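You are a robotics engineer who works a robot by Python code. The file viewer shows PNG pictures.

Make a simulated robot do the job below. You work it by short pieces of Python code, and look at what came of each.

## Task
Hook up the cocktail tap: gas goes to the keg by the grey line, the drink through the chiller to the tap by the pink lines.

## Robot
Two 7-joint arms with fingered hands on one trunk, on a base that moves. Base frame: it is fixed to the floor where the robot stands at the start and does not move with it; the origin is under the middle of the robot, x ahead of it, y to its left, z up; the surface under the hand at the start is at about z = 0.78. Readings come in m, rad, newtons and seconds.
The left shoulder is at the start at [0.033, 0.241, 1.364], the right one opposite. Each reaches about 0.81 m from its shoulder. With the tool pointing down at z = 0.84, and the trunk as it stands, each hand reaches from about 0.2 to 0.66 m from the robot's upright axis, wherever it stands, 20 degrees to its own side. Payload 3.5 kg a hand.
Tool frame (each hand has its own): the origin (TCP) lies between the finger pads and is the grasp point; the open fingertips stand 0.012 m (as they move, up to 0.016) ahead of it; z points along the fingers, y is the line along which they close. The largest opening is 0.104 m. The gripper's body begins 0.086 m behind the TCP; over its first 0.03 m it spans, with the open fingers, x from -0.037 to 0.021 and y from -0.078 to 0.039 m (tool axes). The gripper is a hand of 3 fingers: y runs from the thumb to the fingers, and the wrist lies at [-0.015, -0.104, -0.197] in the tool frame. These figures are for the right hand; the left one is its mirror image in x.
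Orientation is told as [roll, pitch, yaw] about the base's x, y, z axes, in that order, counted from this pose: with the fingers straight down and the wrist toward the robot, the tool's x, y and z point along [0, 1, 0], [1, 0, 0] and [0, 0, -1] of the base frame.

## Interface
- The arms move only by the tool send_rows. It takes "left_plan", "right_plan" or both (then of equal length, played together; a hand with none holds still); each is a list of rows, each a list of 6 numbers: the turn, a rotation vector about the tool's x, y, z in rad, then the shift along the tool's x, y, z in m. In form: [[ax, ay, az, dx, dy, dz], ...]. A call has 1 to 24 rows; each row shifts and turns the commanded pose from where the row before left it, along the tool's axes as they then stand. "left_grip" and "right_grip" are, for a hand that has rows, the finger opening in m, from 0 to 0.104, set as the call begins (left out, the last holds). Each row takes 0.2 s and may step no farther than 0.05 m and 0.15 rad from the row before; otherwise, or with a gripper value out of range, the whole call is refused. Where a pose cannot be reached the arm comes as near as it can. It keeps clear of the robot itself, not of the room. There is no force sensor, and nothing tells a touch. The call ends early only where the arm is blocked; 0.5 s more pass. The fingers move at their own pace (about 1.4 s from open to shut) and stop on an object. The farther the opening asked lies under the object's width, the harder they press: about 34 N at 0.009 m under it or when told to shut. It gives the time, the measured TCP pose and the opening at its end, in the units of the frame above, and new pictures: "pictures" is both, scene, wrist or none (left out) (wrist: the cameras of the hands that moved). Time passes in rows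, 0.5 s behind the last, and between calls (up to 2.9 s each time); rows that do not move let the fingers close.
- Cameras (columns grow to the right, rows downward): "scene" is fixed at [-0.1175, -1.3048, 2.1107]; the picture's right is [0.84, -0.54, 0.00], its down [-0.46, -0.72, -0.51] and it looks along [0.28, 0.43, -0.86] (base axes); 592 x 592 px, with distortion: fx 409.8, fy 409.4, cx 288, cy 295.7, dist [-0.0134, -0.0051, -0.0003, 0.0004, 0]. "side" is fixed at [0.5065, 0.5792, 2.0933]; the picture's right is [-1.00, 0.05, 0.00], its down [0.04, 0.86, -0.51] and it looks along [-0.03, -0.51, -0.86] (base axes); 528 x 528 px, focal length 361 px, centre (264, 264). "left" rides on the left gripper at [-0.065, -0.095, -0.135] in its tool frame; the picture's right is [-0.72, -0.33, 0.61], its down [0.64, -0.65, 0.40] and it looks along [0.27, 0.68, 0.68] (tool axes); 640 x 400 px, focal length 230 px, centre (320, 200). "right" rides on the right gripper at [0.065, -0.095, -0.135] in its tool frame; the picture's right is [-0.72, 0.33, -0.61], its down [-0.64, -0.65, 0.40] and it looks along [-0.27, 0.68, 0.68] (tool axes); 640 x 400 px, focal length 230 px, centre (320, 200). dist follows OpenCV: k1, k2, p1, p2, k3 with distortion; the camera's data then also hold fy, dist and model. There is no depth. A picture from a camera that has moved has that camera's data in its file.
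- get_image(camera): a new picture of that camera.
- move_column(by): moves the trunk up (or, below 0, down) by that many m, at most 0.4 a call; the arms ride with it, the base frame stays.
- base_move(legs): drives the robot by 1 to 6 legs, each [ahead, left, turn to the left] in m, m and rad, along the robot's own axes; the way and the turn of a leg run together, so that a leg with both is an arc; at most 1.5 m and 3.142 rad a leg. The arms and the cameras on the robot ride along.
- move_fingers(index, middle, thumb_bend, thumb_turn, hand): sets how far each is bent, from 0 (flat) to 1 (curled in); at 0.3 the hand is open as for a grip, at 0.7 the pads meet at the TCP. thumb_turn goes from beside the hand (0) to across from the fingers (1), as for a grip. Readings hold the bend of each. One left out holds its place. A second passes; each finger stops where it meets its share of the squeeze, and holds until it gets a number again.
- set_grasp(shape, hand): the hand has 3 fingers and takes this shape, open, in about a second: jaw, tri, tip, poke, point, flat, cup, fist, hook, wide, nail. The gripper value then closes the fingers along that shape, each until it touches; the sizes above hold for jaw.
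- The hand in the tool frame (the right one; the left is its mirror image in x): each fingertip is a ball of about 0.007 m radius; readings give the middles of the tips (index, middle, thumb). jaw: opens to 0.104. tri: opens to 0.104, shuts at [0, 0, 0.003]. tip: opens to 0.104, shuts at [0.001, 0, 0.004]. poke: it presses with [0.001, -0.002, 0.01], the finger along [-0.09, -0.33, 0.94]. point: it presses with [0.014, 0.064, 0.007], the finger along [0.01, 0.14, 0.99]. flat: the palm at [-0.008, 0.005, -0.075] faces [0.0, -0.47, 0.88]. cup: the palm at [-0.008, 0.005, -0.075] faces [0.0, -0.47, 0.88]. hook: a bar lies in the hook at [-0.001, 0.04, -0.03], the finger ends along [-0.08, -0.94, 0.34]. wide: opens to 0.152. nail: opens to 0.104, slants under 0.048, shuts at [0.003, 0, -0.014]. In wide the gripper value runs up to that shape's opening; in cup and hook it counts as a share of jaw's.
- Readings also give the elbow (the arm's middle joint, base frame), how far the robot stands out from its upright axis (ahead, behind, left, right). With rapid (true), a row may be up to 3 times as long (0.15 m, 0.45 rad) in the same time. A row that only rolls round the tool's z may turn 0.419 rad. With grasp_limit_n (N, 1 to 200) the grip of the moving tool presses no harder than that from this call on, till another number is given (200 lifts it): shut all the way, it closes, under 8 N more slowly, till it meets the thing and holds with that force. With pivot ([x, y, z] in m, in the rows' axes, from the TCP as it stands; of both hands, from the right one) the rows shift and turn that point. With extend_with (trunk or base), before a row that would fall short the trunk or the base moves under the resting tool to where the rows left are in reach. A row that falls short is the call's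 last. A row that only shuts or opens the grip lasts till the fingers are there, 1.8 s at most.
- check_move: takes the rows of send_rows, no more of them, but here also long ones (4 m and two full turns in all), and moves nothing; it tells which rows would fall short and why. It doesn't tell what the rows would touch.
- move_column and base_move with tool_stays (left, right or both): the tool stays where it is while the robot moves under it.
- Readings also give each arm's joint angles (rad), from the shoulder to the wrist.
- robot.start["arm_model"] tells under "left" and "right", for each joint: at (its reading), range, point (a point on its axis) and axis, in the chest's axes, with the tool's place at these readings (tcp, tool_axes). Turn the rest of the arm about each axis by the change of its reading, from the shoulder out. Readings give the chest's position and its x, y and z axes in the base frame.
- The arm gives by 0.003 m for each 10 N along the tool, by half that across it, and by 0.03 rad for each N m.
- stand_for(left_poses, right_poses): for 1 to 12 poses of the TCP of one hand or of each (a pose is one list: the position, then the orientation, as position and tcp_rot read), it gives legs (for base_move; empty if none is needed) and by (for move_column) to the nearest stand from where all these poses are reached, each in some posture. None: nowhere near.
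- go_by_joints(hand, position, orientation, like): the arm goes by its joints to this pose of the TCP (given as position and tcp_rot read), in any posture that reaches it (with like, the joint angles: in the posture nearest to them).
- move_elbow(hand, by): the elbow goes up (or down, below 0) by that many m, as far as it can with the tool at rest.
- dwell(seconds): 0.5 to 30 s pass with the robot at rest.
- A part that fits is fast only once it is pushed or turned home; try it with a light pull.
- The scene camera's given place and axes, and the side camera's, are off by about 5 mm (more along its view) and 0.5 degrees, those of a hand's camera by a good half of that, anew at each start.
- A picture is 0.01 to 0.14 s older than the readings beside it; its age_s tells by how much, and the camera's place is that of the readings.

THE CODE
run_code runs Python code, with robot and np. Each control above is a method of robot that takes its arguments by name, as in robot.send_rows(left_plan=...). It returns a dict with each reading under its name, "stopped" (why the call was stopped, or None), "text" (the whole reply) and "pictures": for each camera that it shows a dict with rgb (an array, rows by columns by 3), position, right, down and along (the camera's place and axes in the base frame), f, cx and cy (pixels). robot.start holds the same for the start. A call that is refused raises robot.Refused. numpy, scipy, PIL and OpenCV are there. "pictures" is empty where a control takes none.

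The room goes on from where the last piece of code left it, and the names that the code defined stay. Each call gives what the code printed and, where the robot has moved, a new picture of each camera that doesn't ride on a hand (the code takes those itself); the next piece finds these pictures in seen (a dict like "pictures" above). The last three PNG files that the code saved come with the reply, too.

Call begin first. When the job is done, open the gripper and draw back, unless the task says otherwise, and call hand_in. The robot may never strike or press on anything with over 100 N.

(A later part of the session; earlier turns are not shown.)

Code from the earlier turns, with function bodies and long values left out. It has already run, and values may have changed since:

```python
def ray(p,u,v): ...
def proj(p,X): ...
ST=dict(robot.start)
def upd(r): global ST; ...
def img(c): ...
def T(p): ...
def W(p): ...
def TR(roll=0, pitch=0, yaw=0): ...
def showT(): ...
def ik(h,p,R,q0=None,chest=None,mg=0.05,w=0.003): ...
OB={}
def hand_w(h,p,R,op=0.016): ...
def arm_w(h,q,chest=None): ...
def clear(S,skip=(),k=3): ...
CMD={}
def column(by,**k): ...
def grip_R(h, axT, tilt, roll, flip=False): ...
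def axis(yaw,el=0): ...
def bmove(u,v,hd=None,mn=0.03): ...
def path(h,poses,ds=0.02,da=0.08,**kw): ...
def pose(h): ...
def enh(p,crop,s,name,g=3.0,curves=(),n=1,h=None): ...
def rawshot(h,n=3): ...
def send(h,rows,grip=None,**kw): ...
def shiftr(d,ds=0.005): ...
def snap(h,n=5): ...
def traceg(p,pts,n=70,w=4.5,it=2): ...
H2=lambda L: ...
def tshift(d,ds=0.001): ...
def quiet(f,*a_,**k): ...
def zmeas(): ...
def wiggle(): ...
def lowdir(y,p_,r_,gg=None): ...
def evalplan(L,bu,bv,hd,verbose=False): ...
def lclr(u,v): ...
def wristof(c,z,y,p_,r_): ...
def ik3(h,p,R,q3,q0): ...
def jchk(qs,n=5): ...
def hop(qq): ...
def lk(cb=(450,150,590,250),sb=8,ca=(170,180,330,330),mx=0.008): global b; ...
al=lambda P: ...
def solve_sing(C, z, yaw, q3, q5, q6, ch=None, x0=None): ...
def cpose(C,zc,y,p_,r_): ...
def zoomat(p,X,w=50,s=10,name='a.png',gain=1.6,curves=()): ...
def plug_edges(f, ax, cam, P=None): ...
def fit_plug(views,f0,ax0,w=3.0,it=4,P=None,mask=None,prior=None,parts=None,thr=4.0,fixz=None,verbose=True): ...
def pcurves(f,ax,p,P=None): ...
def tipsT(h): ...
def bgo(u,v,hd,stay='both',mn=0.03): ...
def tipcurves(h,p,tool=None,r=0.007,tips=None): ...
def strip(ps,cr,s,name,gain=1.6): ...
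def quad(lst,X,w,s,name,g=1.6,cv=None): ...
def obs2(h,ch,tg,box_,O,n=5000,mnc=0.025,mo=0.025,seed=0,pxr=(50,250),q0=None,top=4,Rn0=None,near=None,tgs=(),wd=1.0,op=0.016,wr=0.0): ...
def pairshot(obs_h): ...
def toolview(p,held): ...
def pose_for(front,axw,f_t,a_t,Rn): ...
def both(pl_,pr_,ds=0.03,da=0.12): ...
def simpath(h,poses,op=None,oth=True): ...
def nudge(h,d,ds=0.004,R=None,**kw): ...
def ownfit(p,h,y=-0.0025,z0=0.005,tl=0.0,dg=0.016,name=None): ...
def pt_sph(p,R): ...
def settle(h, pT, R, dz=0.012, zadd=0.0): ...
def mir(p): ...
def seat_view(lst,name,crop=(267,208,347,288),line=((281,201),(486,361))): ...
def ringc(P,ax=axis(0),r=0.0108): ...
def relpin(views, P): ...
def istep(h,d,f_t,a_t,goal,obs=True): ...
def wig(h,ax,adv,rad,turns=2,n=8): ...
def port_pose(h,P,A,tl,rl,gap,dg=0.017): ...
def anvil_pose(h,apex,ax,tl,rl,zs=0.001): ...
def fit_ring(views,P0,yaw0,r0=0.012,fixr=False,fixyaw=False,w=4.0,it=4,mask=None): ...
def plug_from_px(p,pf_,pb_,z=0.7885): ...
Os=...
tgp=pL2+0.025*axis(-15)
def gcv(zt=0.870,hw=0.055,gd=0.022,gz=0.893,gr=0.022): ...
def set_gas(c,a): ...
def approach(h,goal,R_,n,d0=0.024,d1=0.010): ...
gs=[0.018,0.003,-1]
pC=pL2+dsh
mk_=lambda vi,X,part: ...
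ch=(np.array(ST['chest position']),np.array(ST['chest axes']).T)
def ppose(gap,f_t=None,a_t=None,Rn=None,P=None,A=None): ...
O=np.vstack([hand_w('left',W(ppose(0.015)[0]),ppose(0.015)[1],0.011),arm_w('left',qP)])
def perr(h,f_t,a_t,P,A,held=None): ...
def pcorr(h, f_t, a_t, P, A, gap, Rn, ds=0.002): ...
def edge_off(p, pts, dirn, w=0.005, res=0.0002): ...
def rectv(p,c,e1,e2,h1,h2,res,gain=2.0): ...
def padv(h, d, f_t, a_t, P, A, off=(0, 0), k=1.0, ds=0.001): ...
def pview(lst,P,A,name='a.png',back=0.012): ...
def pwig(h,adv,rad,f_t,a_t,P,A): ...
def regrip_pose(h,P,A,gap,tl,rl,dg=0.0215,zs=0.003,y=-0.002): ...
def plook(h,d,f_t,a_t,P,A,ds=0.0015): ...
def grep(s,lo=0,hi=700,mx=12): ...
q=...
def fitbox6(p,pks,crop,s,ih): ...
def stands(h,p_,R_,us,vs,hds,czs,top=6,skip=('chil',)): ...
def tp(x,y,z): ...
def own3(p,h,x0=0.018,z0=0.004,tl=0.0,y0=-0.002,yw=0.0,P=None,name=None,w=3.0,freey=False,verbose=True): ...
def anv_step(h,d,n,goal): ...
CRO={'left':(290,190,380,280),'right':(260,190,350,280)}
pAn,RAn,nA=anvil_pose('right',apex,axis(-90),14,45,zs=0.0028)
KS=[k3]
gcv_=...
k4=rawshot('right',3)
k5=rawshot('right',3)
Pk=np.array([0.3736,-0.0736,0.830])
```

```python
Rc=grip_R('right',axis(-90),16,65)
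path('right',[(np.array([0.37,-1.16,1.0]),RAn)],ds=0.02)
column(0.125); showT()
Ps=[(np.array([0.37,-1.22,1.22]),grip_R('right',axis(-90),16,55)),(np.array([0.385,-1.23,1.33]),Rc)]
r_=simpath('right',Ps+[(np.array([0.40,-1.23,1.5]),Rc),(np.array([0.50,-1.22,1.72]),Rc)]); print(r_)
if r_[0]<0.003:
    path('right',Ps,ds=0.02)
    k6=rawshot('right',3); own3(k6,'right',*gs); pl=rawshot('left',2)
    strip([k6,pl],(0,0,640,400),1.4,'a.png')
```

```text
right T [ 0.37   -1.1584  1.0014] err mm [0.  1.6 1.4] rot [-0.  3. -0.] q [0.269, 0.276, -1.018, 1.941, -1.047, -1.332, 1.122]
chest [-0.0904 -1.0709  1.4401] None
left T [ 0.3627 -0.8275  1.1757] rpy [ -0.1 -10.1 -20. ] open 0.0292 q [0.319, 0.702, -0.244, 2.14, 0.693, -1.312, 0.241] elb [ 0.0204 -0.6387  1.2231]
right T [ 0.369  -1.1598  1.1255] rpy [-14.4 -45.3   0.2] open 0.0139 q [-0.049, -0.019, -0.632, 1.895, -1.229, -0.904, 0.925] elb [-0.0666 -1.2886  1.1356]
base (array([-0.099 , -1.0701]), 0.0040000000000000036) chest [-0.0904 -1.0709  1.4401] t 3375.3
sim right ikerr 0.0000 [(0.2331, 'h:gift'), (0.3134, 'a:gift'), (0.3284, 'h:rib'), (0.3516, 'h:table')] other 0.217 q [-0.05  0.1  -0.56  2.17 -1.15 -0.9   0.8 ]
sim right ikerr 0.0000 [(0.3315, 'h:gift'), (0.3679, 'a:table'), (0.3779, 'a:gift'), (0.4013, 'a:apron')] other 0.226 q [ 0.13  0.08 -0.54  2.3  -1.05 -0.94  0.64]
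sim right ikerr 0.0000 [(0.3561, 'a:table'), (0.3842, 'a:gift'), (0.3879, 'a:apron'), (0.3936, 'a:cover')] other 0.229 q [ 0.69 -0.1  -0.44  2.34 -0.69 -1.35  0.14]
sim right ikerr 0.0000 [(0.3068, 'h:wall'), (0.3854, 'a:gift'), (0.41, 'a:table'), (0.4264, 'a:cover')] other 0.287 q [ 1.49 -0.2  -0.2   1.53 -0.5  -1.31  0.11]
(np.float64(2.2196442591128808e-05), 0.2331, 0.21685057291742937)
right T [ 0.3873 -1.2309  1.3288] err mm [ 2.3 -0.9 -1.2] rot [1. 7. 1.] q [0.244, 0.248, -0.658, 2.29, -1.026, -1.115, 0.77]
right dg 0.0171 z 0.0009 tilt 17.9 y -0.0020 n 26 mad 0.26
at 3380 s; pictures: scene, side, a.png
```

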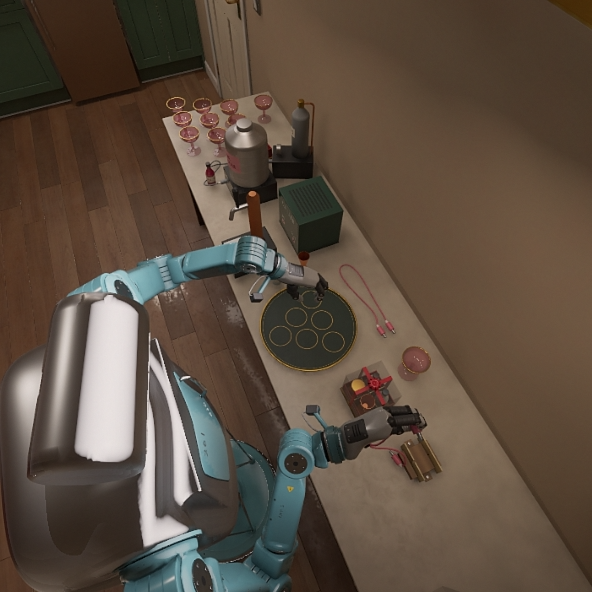

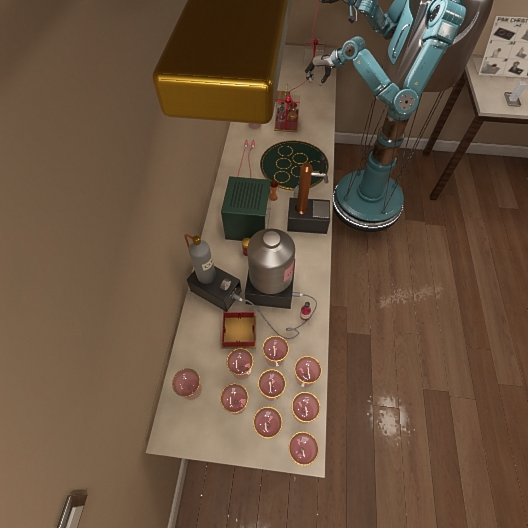

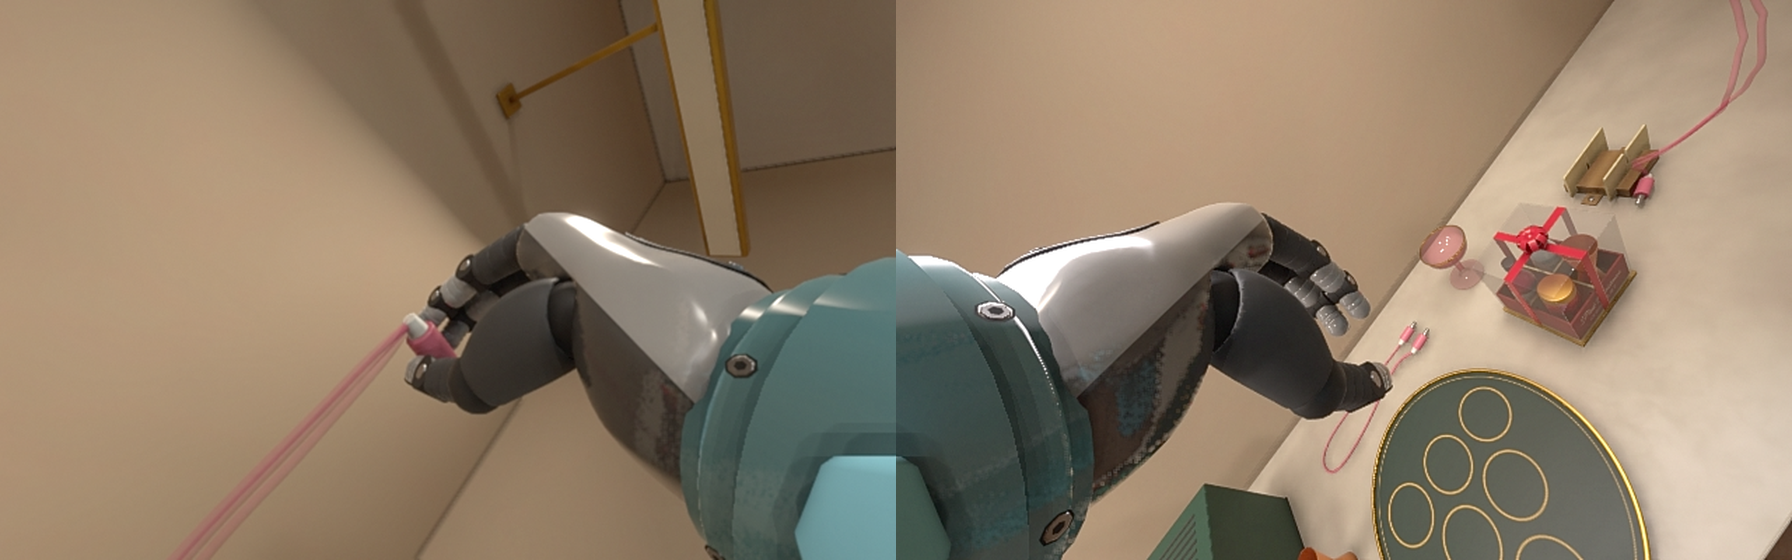

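```python
sd=img('side')
def uz_ray(p,x,y):
    o,d=ray(p,x,y); o=T(o); d=T(d); return o[[0,2]],d[[0,2]]
def uz_meet(a,b):
    s=np.linalg.solve(np.stack([a[1],-b[1]],1),b[0]-a[0]); return (a[0]+s[0]*a[1]).round(3)
print('wall-side bottom',uz_meet(uz_ray(k6,685/1.4,150/1.4),uz_ray(sd,163,110)))
print('front bottom',uz_meet(uz_ray(k6,724/1.4,150/1.4),uz_ray(sd,271,120)))
o,d=ray(k6,510/1.4,101/1.4); o=T(o); d=T(d); print('bracket',o+d*(0.825-o[0])/d[0])
o,d=ray(k6,725/1.4,254/1.4); o=T(o); d=T(d); print('end',[ (o+d*(z_-o[2])/d[2]).round(2) for z_ in (1.8,1.9)])
```

```text
wall-side bottom [0.488 1.95 ]
front bottom [0.424 1.919]
bracket [ 0.825  -1.2407  1.9795]
end [array([ 0.41, -1.57,  1.8 ]), array([ 0.44, -1.65,  1.9 ])]
at 3381 s; pictures: none, as the robot has not moved
```

```python
OB['lamp']=('b',np.array([0.62,-0.65,1.96]),np.array([0.21,1.05,0.05]),0.0)
path('right',[(np.array([0.40,-1.235,1.42]),Rc),(np.array([0.40,-1.235,1.48]),Rc)],ds=0.01)
a_=rawshot('left',1)
Ps=[(np.array([0.41,-1.23,1.62]),Rc),(np.array([0.49,-1.22,1.71]),Rc)]
print(simpath('right',Ps)); path('right',Ps,ds=0.015)
Pl=[(np.array([0.38,-0.90,1.42]),TR(0,-25,-25))]
print(simpath('left',Pl)); path('left',Pl,ds=0.03); print(T(ST['left_elbow']),T(ST['right_elbow']))
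upd(robot.dwell(seconds=2)); k7=rawshot('right',2); own3(k7,'right',*gs); b_=rawshot('left',1)
strip([a_,b_],(0,0,640,400),1.4,'a.png')
```

```text
right T [ 0.4013 -1.2353  1.4798] err mm [ 1.3 -0.3 -0.2] rot [1. 7. 2.] q [0.777, 0.216, -0.618, 2.354, -0.618, -1.513, 0.449]
sim right ikerr 0.0000 [(0.2273, 'h:lamp'), (0.2905, 'a:lamp'), (0.3881, 'a:cover'), (0.3968, 'h:wall')] other 0.284 q [ 1.23  0.06 -0.48  2.13 -0.42 -1.67  0.25]
sim right ikerr 0.0000 [(0.127, 'h:lamp'), (0.1739, 'a:lamp'), (0.3168, 'h:wall'), (0.4575, 'a:wall')] other 0.351 q [ 1.51 -0.01 -0.41  1.6  -0.35 -1.43  0.3 ]
(np.float64(1.2565148928840711e-05), 0.127, 0.2839078925000155)
right T [ 0.4934 -1.2217  1.7093] err mm [ 3.4 -1.7 -0.7] rot [1. 5. 1.] q [1.642, 0.202, -0.689, 1.59, -0.126, -1.484, 0.559]
sim left ikerr 0.0000 [(0.2584, 'a:spout'), (0.3094, 'h:gift'), (0.3235, 'a:tower'), (0.3527, 'a:lamp')] other 0.232 q [ 1.    0.54 -0.3   2.18  0.85 -1.67  0.41]
(np.float64(7.784490701032391e-06), 0.2584, 0.23246975236298642)
left T [ 0.3799 -0.899   1.4188] err mm [-0.1  1.  -1.2] rot [2. 3. 2.] q [0.995, 0.557, -0.307, 2.18, 0.86, -1.667, 0.417]
[ 0.1558 -0.6776  1.3161] [ 0.2285 -1.3525  1.4816]
right dg 0.0164 z 0.0010 tilt 19.3 y -0.0020 n 25 mad 0.15
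at 3396 s; pictures: scene, side, a.png
```

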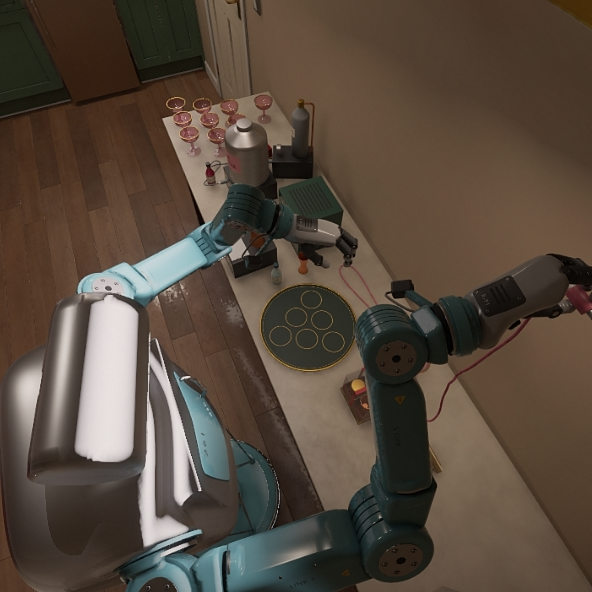

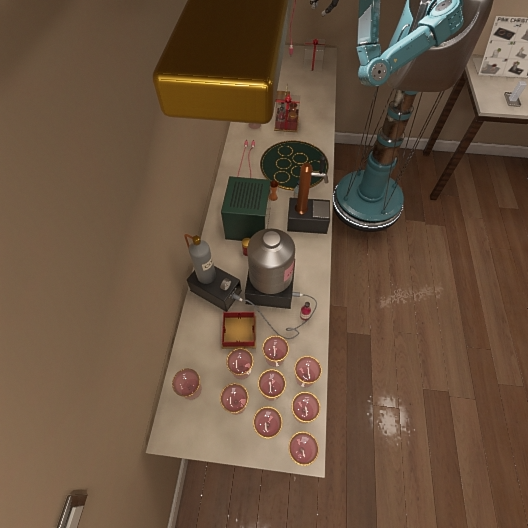

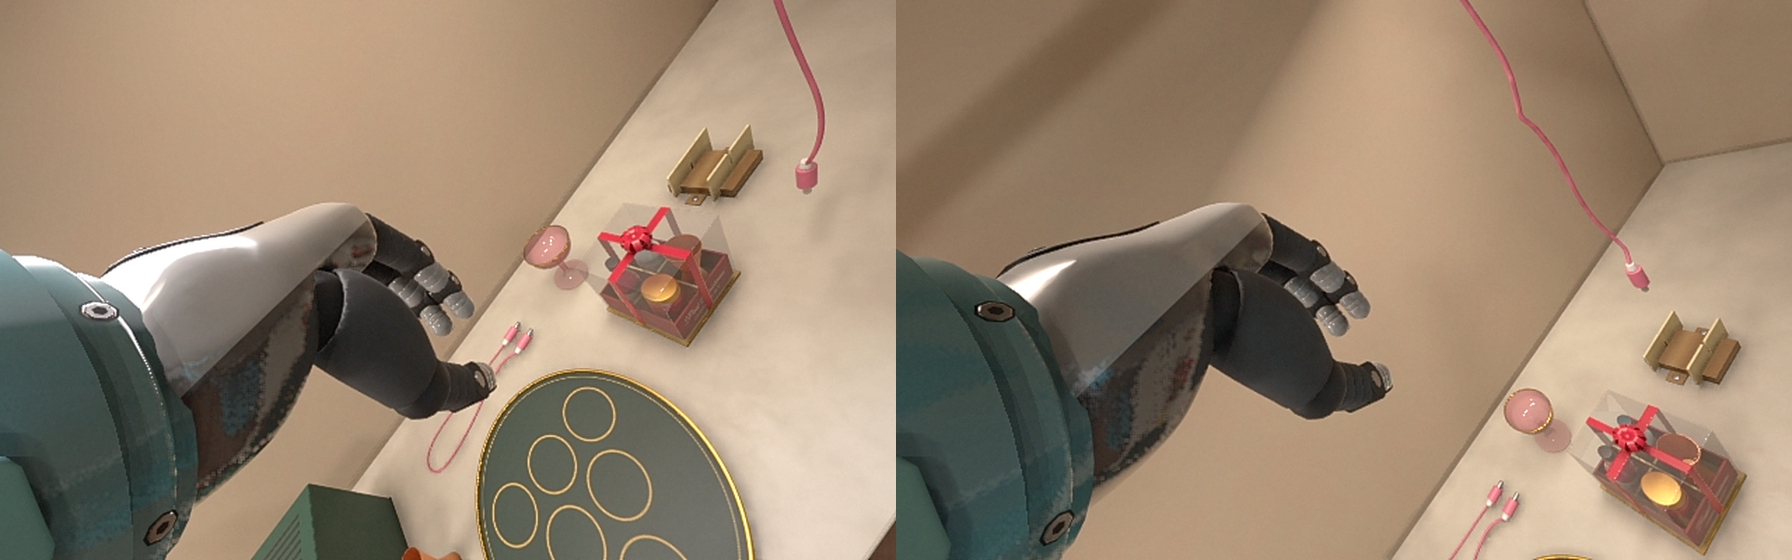

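```python
bmove(-0.10,-0.17,None)
showT(); k8=rawshot('right',2); own3(k8,'right',*gs); print(ST['right_opening'],ST['right_fingertips'])
ims=[rawshot('left',1) for i in range(2)]; strip(ims,(0,0,640,400),1.4,'a.png')
strip([k5,k6,k7,k8],CRO['right'],5,'b.png',gain=1.7)
```

```text
bchk [(0.1082, 'spout'), (0.1275, 'lamp'), (0.2107, 'tower')]
base [-0.1084 -0.1869] 1.5
left T [ 0.3642 -0.011   1.4194] rpy [  0.1 -24.8 -23.9] open 0.0292 q [0.993, 0.559, -0.305, 2.182, 0.862, -1.665, 0.415] elb [0.1411 0.2076 1.3156]
right T [ 0.4813 -0.3327  1.7099] rpy [-15.7 -64.8   0.8] open 0.0117 q [1.642, 0.202, -0.689, 1.592, -0.127, -1.484, 0.559] elb [ 0.2197 -0.4654  1.4807]
base (array([-0.1084, -0.1869]), 0.027000000000000024) chest [-0.1035 -0.1903  1.4416] t 3401.0
right dg 0.0169 z 0.0015 tilt 18.1 y -0.0020 n 27 mad 0.16
0.0117 [[0.0087, 0.011, 0.0034], [-0.0091, 0.012, 0.004], [0.0007, -0.0164, 0.0031]]
at 3403 s; pictures: scene, side, a.png, b.png
```

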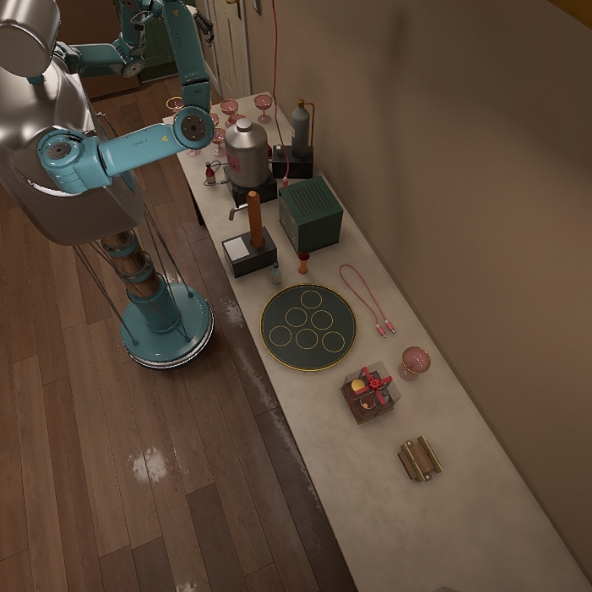

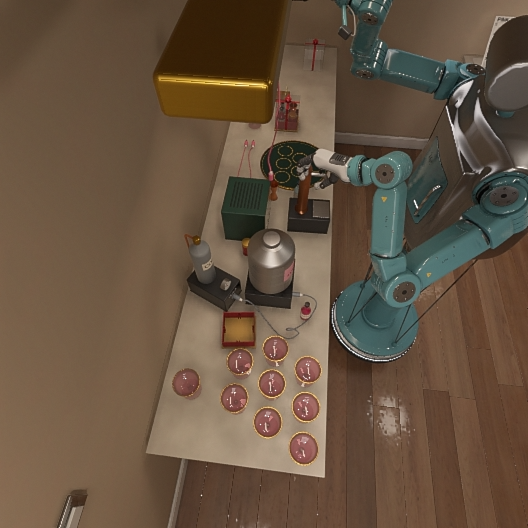

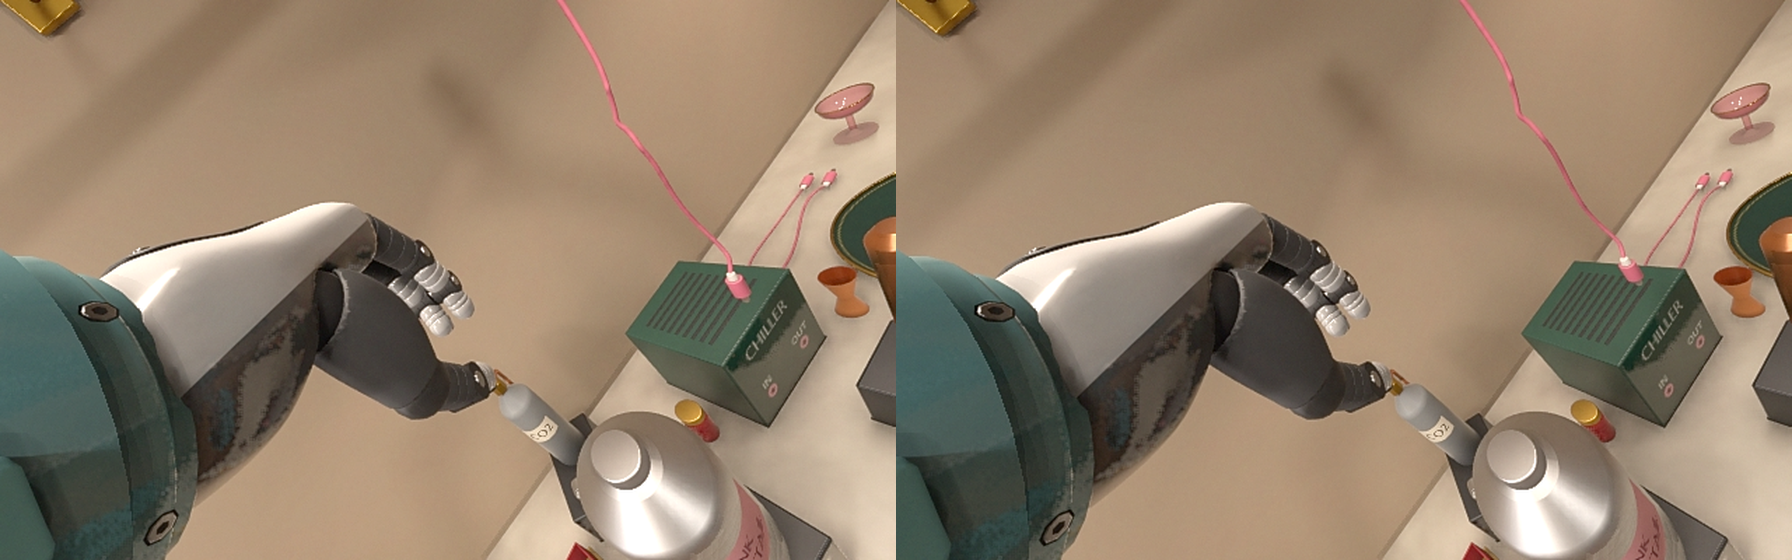

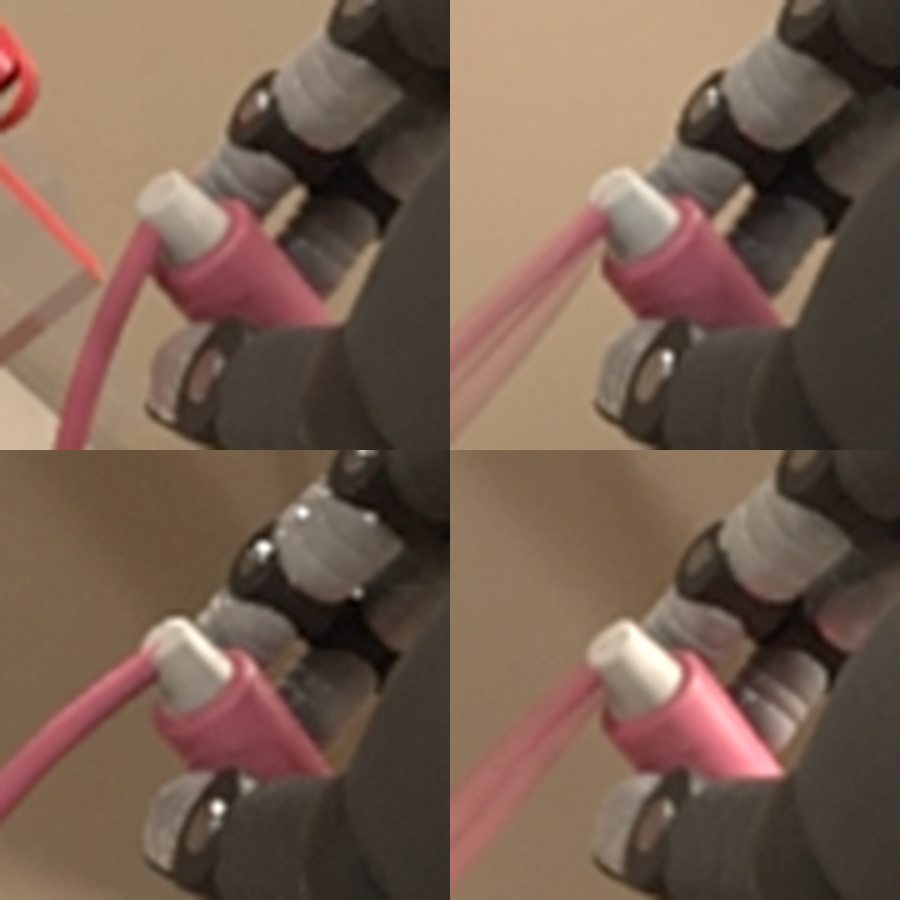

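```python
def tri2(obs):
    A_=np.zeros((3,3)); b=np.zeros(3)
    for p,x,y in obs:
        o,d=ray(p,x,y); d=d/np.linalg.norm(d); M=np.eye(3)-np.outer(d,d); A_+=M; b+=M@o
    return T(np.linalg.solve(A_,b))
hp2=tri2([(seen['scene'],285,182),(seen['side'],271,176),(ims[1],(1632-896)/1.4,270/1.4)]); print(hp2,T(pose('right')[0]))
off2=hp2-T(pose('right')[0])
goal=np.array([0.44,-0.24,0.86])-off2; print(goal)
Ps=[(np.array([goal[0],goal[1],1.71]),Rc),(goal,Rc)]
Pl=[(np.array([0.36,0.10,1.36]),TR(0,-25,-35))]
print(simpath('left',Pl)); path('left',Pl,ds=0.03)
r_=simpath('right',Ps); print(r_)
if r_[0]<0.003 and r_[2]>0.04:
    path('right',Ps[:1],ds=0.008); upd(robot.dwell(seconds=1)); path('right',Ps[1:],ds=0.02)
    b_=rawshot('left',1); enh(b_,(0,0,640,400),1.8,'a.png',g=1.5)
```

```text
[ 0.4968 -0.3276  1.0938] [ 0.4813 -0.3327  1.7099]
[ 0.4245 -0.2451  1.4761]
sim left ikerr 0.0000 [(0.25, 'h:kegn'), (0.2768, 'h:keg'), (0.353, 'a:keg'), (0.3592, 'a:kegn')] other 0.267 q [ 0.62  0.73  0.09  2.02  1.25 -1.46 -0.12]
(np.float64(1.8251268207786403e-05), 0.25, 0.266586261384927)
left T [0.3621 0.0988 1.3593] err mm [ 2.1 -1.2 -0.7] rot [-0. -3.  1.] q [0.614, 0.77, 0.059, 2.023, 1.264, -1.414, -0.112]
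sim right ikerr 0.0000 [(0.1282, 'h:lamp'), (0.185, 'a:lamp'), (0.2348, 'a:spout'), (0.3183, 'a:tower')] other 0.296 q [ 1.71  0.01 -0.79  1.62 -0.24 -1.72  0.6 ]
sim right ikerr 0.0000 [(0.1083, 'a:spout'), (0.1689, 'h:lamp'), (0.2013, 'a:tower'), (0.2346, 'a:lamp')] other 0.207 q [ 1.21  0.2  -1.12  2.   -0.58 -1.77  0.9 ]
(np.float64(8.5299169484415e-06), 0.1083, 0.20664433926468792)
right T [ 0.4264 -0.2426  1.7081] err mm [ 1.9  2.4 -1.9] rot [1. 2. 2.] q [1.707, -0.007, -0.78, 1.607, -0.255, -1.71, 0.593]
right T [ 0.4252 -0.243   1.4759] err mm [ 0.7  2.  -0.2] rot [1. 2. 2.] q [1.203, 0.195, -1.122, 2.0, -0.579, -1.766, 0.899]
at 3417 s; pictures: scene, side, a.png
```

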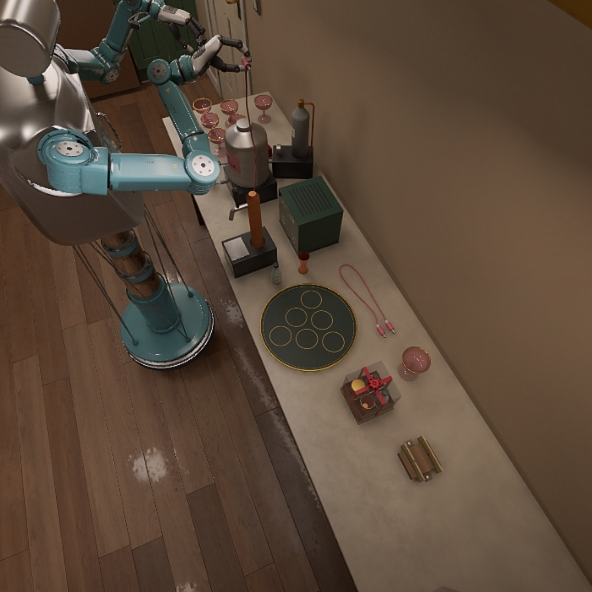

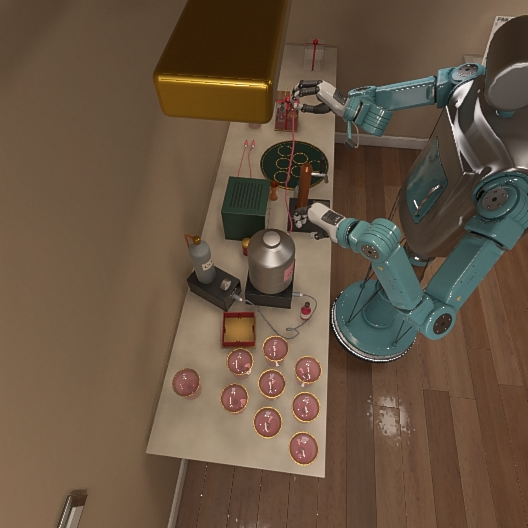

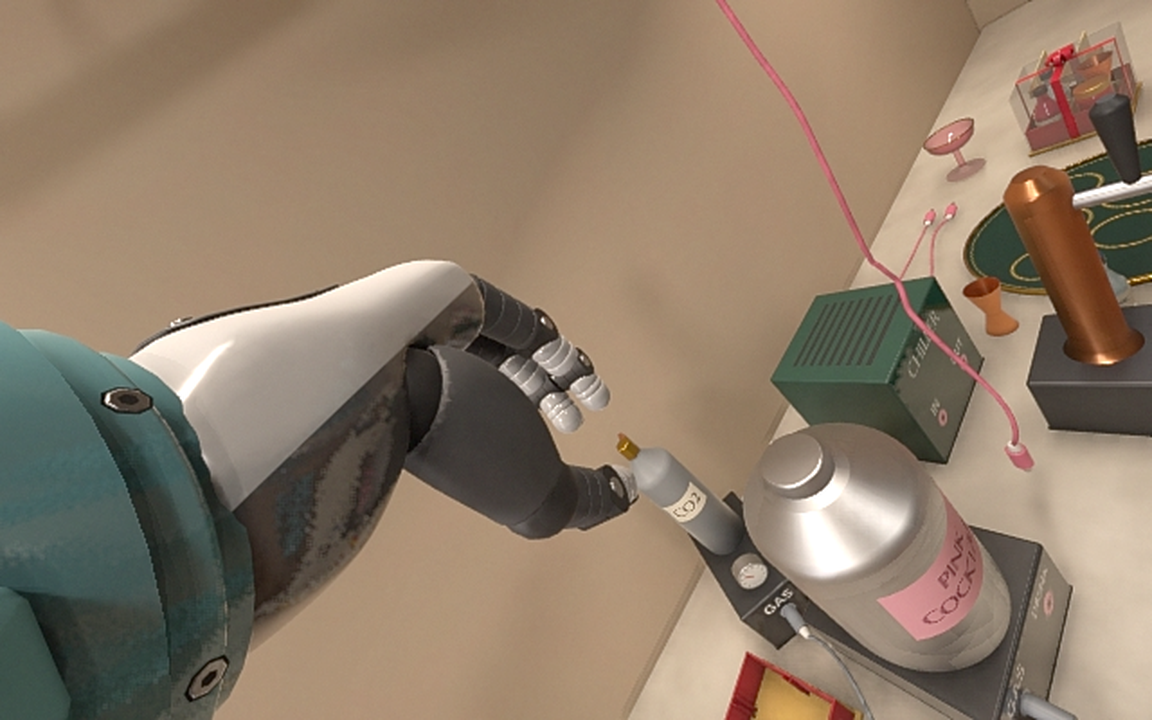

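```python
g0_=T(CMD['right'][0])
Ps=[(g0_+[0,0,-0.048],Rc),(g0_+[-0.05,0,-0.062],Rc),(g0_+[-0.12,0.0,-0.10],grip_R('right',axis(-80),16,55)),(g0_+[-0.14,0.01,-0.16],grip_R('right',axis(-70),16,45))]
r_=simpath('right',Ps); print(r_)
if r_[0]<0.003 and r_[1]>0.04:
    path('right',Ps,ds=0.008)
    b_=rawshot('left',2); enh(b_,(400,100,640,400),3,'a.png',g=1.5)
    k9=rawshot('right',2); own3(k9,'right',*gs)
```

```text
sim right ikerr 0.0000 [(0.0949, 'a:spout'), (0.191, 'a:tower'), (0.2317, 'h:spout'), (0.2837, 'h:tower')] other 0.205 q [ 1.11  0.23 -1.2   2.   -0.66 -1.74  0.99]
sim right ikerr 0.0000 [(0.089, 'a:spout'), (0.1849, 'a:tower'), (0.2176, 'h:spout'), (0.2709, 'h:tower')] other 0.219 q [ 1.07  0.23 -1.27  2.16 -0.76 -1.89  0.93]
sim right ikerr 0.0000 [(0.0905, 'a:spout'), (0.1854, 'a:tower'), (0.1876, 'h:spout'), (0.2532, 'h:tower')] other 0.231 q [ 0.98  0.28 -1.3   2.46 -0.65 -2.    0.83]
sim right ikerr 0.0072 [(0.1032, 'a:spout'), (0.1514, 'h:spout'), (0.194, 'a:tower'), (0.2155, 'h:tower')] other 0.237 q [ 0.86  0.36 -1.31  2.51 -0.49 -1.87  0.88]
(np.float64(0.007168112673242917), 0.089, 0.2054397849359044)
at 3417 s; pictures: none, as the robot has not moved
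```

```python
bgo(-0.19,0.0,1.5,stay='right'); showT()
r_=simpath('right',Ps); print(r_)
if r_[0]<0.003 and r_[1]>0.04:
    path('right',Ps,ds=0.008)
    b_=rawshot('left',2); enh(b_,(400,100,640,400),3,'a.png',g=1.5)
    k9=rawshot('right',2); own3(k9,'right',*gs)
```

```text
[(0.3821, 'spout'), 'right', array([ 1.11,  0.74, -0.89,  2.  , -0.31, -1.28,  1.05]), np.float64(0.0001), (0.1868, 'spout')]
base [-0.1882 -0.005 ] 1.1 None
left T [0.2795 0.2837 1.3591] rpy [  0.2 -25.2 -34.8] open 0.0292 q [0.618, 0.771, 0.059, 2.023, 1.264, -1.417, -0.108] elb [-0.0313  0.4486  1.2784]
right T [ 0.4237 -0.2483  1.4748] rpy [-15.8 -64.9  -0.1] open 0.0133 q [1.11, 0.717, -0.885, 1.981, -0.311, -1.274, 1.035] elb [ 0.0679 -0.4238  1.3438]
base (array([-0.1882, -0.005 ]), 0.020000000000000018) chest [-0.1866 -0.0061  1.4401] t 3422.5
sim right ikerr 0.0000 [(0.1706, 'a:spout'), (0.2317, 'h:spout'), (0.273, 'a:tower'), (0.2833, 'h:tower')] other 0.351 q [ 1.01  0.72 -0.92  1.97 -0.44 -1.24  1.13]
sim right ikerr 0.0000 [(0.1778, 'a:spout'), (0.2173, 'h:spout'), (0.2706, 'h:tower'), (0.2807, 'a:tower')] other 0.351 q [ 0.92  0.8  -0.92  2.18 -0.47 -1.36  1.13]
sim right ikerr 0.0000 [(0.1872, 'h:spout'), (0.2118, 'a:spout'), (0.2528, 'h:tower'), (0.3103, 'a:tower')] other 0.351 q [ 0.82  1.06 -0.89  2.47 -0.22 -1.32  1.16]
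sim right ikerr 0.0000 [(0.1512, 'h:spout'), (0.202, 'a:spout'), (0.2151, 'h:tower'), (0.2812, 'h:kegn')] other 0.351 q [ 0.75  1.21 -0.93  2.49 -0.1  -1.09  1.18]
(np.float64(1.6595882124044433e-05), 0.1512, 0.35100247714362137)
right T [ 0.2821 -0.2342  1.3181] err mm [-2.3  0.8  2. ] rot [-1.  5. -3.] q [0.714, 1.203, -0.885, 2.498, -0.077, -1.103, 1.155]
right dg 0.0167 z 0.0008 tilt 19.7 y -0.0020 n 27 mad 0.19
at 3430 s; pictures: scene, side, a.png
```

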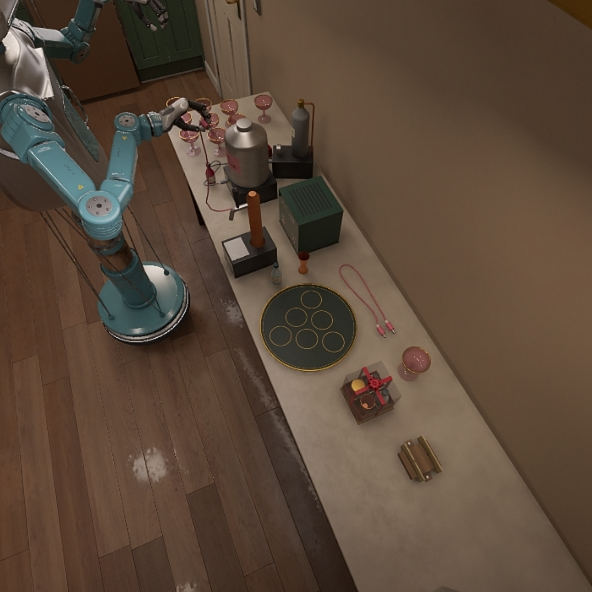

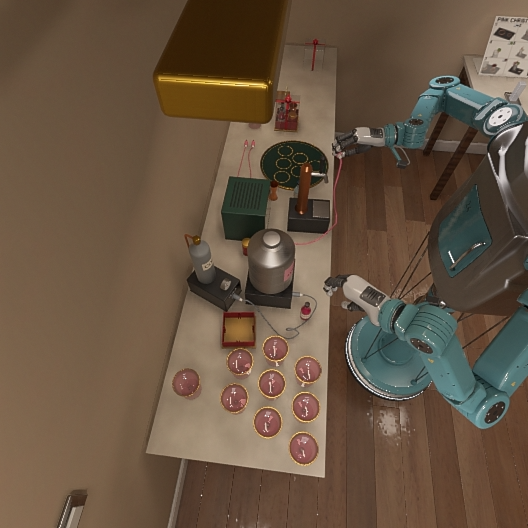

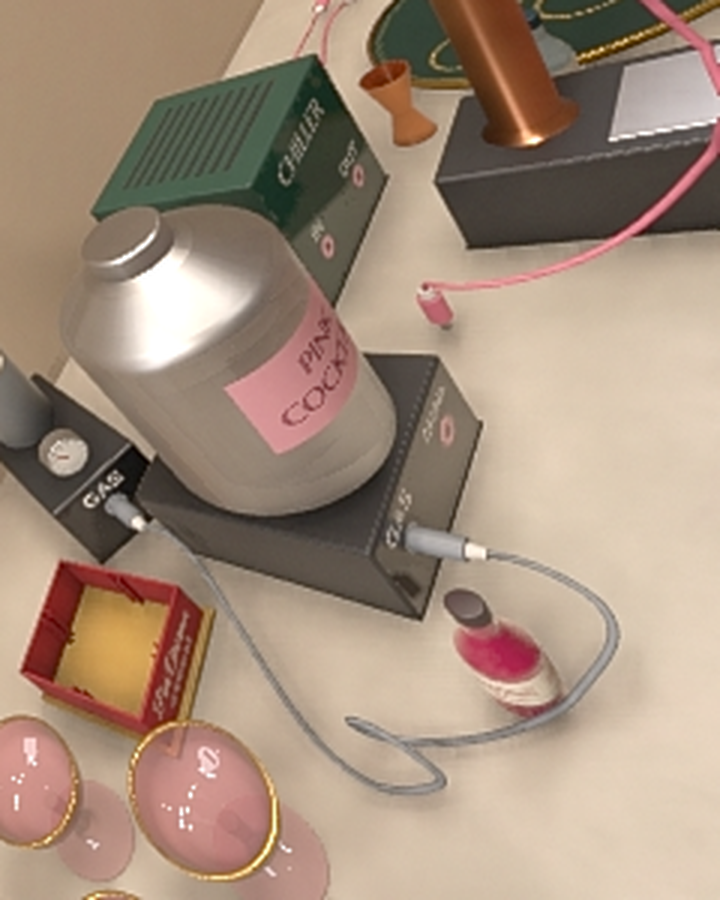

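```python
bmove(-0.30,-0.005,None)
b1_=rawshot('left',1)
nudge('right',[0,0,-0.06],ds=0.01); b2_=rawshot('left',1)
c_=proj(b1_,W([0.40,-0.23,0.8])); crp=(int(c_[0])-90,int(c_[1])-70,int(c_[0])+90,int(c_[1])+70); strip([b1_,b2_],crp,4,'a.png',gain=1.5)
```

```text
bchk [(0.1539, 'spout'), (0.2184, 'tower'), (0.2831, 'kegn')]
base [-0.2977 -0.0048] 1.5
right T [ 0.1717 -0.2349  1.258 ] err mm [-0.7  0.9 -0.4] rot [ 1. -1. -0.] q [0.538, 1.166, -0.934, 2.417, -0.346, -1.028, 1.265]
at 3435 s; pictures: scene, side, a.png
```

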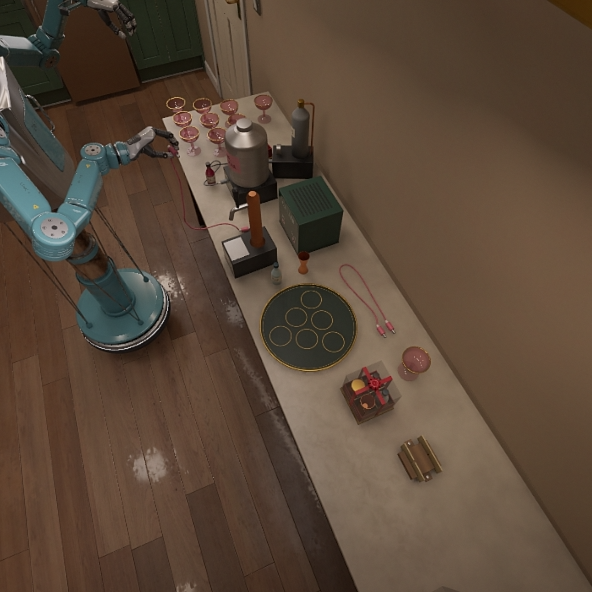

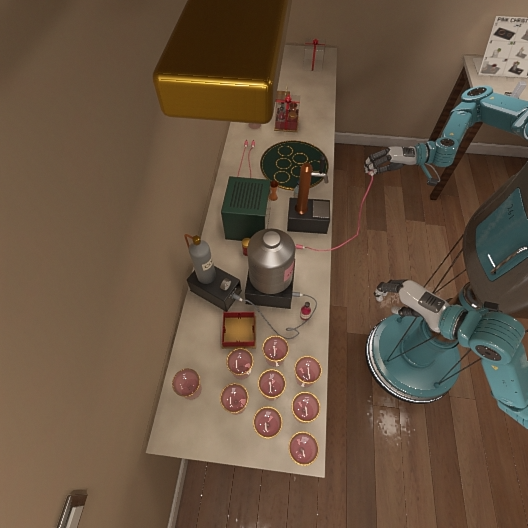

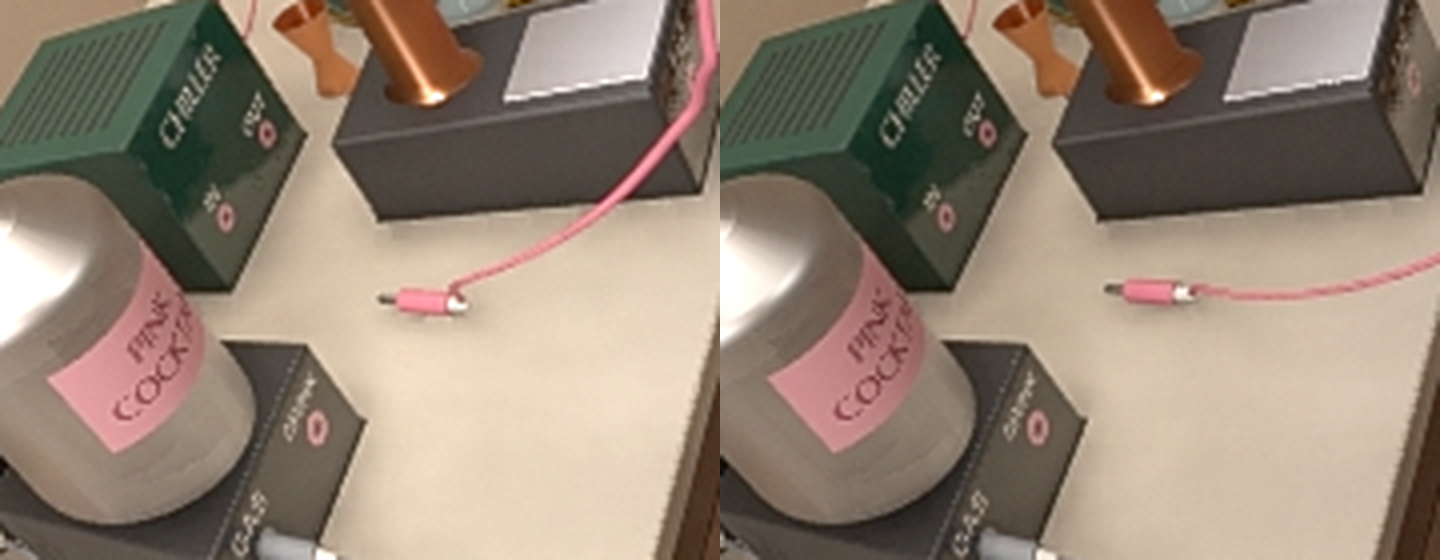

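```python
column(-0.12,tool_stays='right'); bgo(-0.24,0.04,1.5,stay='right'); showT()
ch=(np.array(ST['chest position']),np.array(ST['chest axes']).T)
pC=np.array([0.21,-0.13,1.16]); RCs=[grip_R('right',axis(10),18,r_) for r_ in (25,55,85)]
Os=[]; q=np.array(ST['right_joint angles'])
print(simpath('right',[(pC,RCs[1]),(pC,RCs[2]),(pC,RCs[0])]))
for R_ in RCs:
    q,e=ik('right',W(pC),R_,q,ch,mg=0.1); Os+=[hand_w('right',W(pC),R_,0.011),arm_w('right',q)]
O=np.vstack(Os); tgp=pC+0.024*axis(10)
resC=obs2('left',ch,tgp,[(0.15,0.30),(-0.08,0.0),(1.16,1.28)],O,n=4000,top=5,op=0.028,mnc=0.03,mo=0.03,Rn0=pose('left')[1],wr=0.03,pxr=(70,190))
```

```text
chest [-0.2932 -0.0063  1.3933] None
[(0.3951, 'table'), 'right', array([ 0.55,  1.66, -0.99,  2.46, -0.61, -0.71,  1.84]), np.float64(0.0523), (0.2009, 'spout')]
Traceback (most recent call last):
  File "code704", line 1, in <module>
    column(-0.12,tool_stays='right'); bgo(-0.24,0.04,1.5,stay='right'); showT()
                                      ~~~^^^^^^^^^^^^^^^^^^^^^^^^^^^^^
  File "code508", line 7, in bgo
    if e>0.002 or clear(arm_w(h,q,ch))[0][0]<mn: print(out); raise RuntimeError('unsafe')
                                                             ^^^^^^^^^^^^^^^^^^^^^^^^^^^^
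RuntimeError: unsafe
at 3436 s; pictures: scene, side
```

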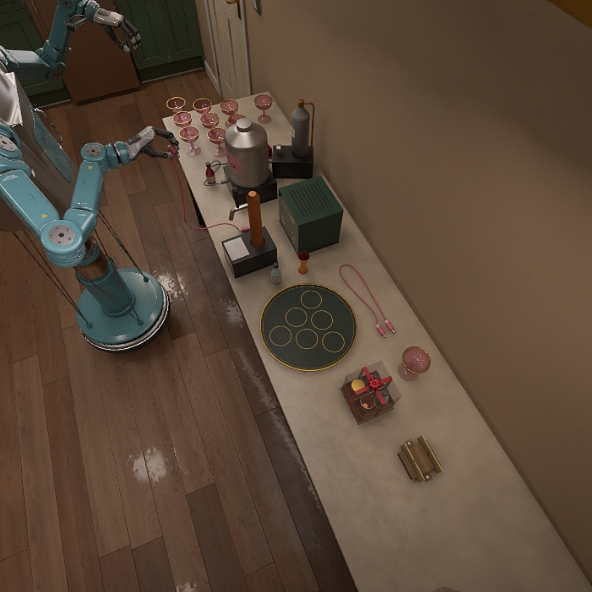

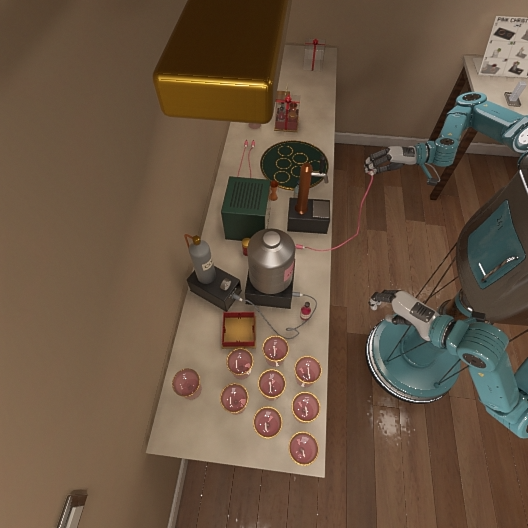

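```python
pC=np.array([0.21,-0.13,1.16]); RCs=[grip_R('right',axis(10),18,r_) for r_ in (25,55,85)]
Ps=[(np.array([0.20,-0.18,1.20]),grip_R('right',axis(-35),18,45)),(pC,grip_R('right',axis(0),18,45))]
r_=simpath('right',Ps); print(r_)
if r_[0]<0.003 and r_[1]>0.04:
    path('right',Ps,ds=0.015,da=0.08)
    column(-0.07,tool_stays='right'); bgo(-0.24,0.04,1.5,stay='right'); showT()
    ch=(np.array(ST['chest position']),np.array(ST['chest axes']).T)
    Os=[]; q=np.array(ST['right_joint angles'])
    print(simpath('right',[(pC,RCs[1]),(pC,RCs[2]),(pC,RCs[0])]))
    for R_ in RCs:
        q,e=ik('right',W(pC),R_,q,ch,mg=0.1); Os+=[hand_w('right',W(pC),R_,0.011),arm_w('right',q)]
    O=np.vstack(Os); tgp=pC+0.024*axis(10)
    resC=obs2('left',ch,tgp,[(0.15,0.30),(-0.08,0.0),(1.16,1.28)],O,n=4000,top=5,op=0.028,mnc=0.03,mo=0.03,Rn0=pose('left')[1],wr=0.03,pxr=(70,190))
```

```text
sim right ikerr 0.0000 [(0.1619, 'h:spout'), (0.1647, 'a:spout'), (0.2329, 'h:tower'), (0.2379, 'h:keg')] other 0.351 q [ 0.71  1.18 -1.    2.08 -0.21 -0.14  1.17]
sim right ikerr 0.0000 [(0.064, 'a:spout'), (0.0671, 'h:spout'), (0.1604, 'a:tower'), (0.1635, 'h:tower')] other 0.351 q [ 1.    0.89 -1.23  1.45 -0.32  0.76  1.2 ]
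(np.float64(3.292575269302388e-05), 0.064, 0.3510024747386338)
right T [ 0.2106 -0.1273  1.1616] err mm [0.6 2.7 1.6] rot [ 2.  0. -5.] q [1.042, 0.902, -1.299, 1.463, -0.257, 0.738, 1.166]
chest [-0.2831 -0.0064  1.3229] None
[(0.3543, 'table'), 'right', array([ 1.1 ,  1.26, -1.27,  1.86, -0.21,  0.69,  1.26]), np.float64(0.0), (0.0642, 'spout')]
base [-0.2478  0.0379] 1.0 None
left T [0.2271 0.3282 1.2408] rpy [  0.2 -25.3 -34.9] open 0.0292 q [0.604, 1.002, -0.038, 2.077, 1.386, -1.201, -0.028] elb [-0.1105  0.5356  1.2013]
right T [ 0.2095 -0.1296  1.1608] rpy [-18.  -44.9  90.1] open 0.0128 q [1.094, 1.227, -1.248, 1.827, -0.234, 0.705, 1.281] elb [-0.0793 -0.4733  1.2636]
base (array([-0.2478,  0.0379]), 0.018000000000000016) chest [-0.2256  0.0386  1.3217] t 3444.9
sim right ikerr 0.0000 [(0.0216, 'a:spout'), (0.0247, 'h:spout'), (0.1093, 'a:tower'), (0.1125, 'h:tower')] other 0.351 q [ 1.03  1.09 -1.2   1.58 -0.1   1.04  1.17]
sim right ikerr 0.0000 [(0.0212, 'a:spout'), (0.0243, 'h:spout'), (0.1014, 'a:tower'), (0.1045, 'h:tower')] other 0.351 q [ 0.76  0.9  -1.07  1.35  0.27  1.32  0.97]
sim right ikerr 0.0000 [(0.0212, 'a:spout'), (0.0243, 'h:spout'), (0.1014, 'a:tower'), (0.1045, 'h:tower')] other 0.351 q [ 1.39  1.13 -1.37  1.78 -0.69  0.91  1.65]
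(np.float64(2.8508942331481064e-05), 0.0212, 0.3510106227676994)
0.08 cam [ 0.213 -0.049  1.168] tcp [ 0.3456 -0.1364  1.0887] [-21. -31. -38.] [462.  87.] [ 0.92 -0.23 -0.63  0.98  0.87 -0.65 -0.21] (0.0593, 'keg')
0.074 cam [ 0.215 -0.054  1.162] tcp [ 0.352  -0.1661  1.1603] [-26. -57. -39.] [479. 182.] [ 1.26 -0.07 -1.48  0.86  0.77  0.29  0.68] (0.0867, 'keg')
0.087 cam [ 0.207 -0.046  1.181] tcp [ 0.3384 -0.1189  1.0871] [-21. -26. -33.] [468. 108.] [ 0.89 -0.19 -0.64  1.11  0.67 -0.77  0.05] (0.0478, 'keg')
0.088 cam [ 0.229 -0.044  1.192] tcp [ 0.352  -0.1272  1.0955] [-12. -23. -47.] [507.  98.] [ 1.08 -0.25 -0.66  0.83  0.91 -0.81 -0.29] (0.0541, 'keg')
0.085 cam [ 0.218 -0.048  1.19 ] tcp [ 0.3444 -0.1536  1.1236] [ -3. -32. -60.] [451. 143.] [ 1.07 -0.27 -0.65  0.86  1.05 -0.74 -0.6 ] (0.0793, 'keg')
[2116, 1425, 879, 5, 0]
at 3445 s; pictures: scene, side
```

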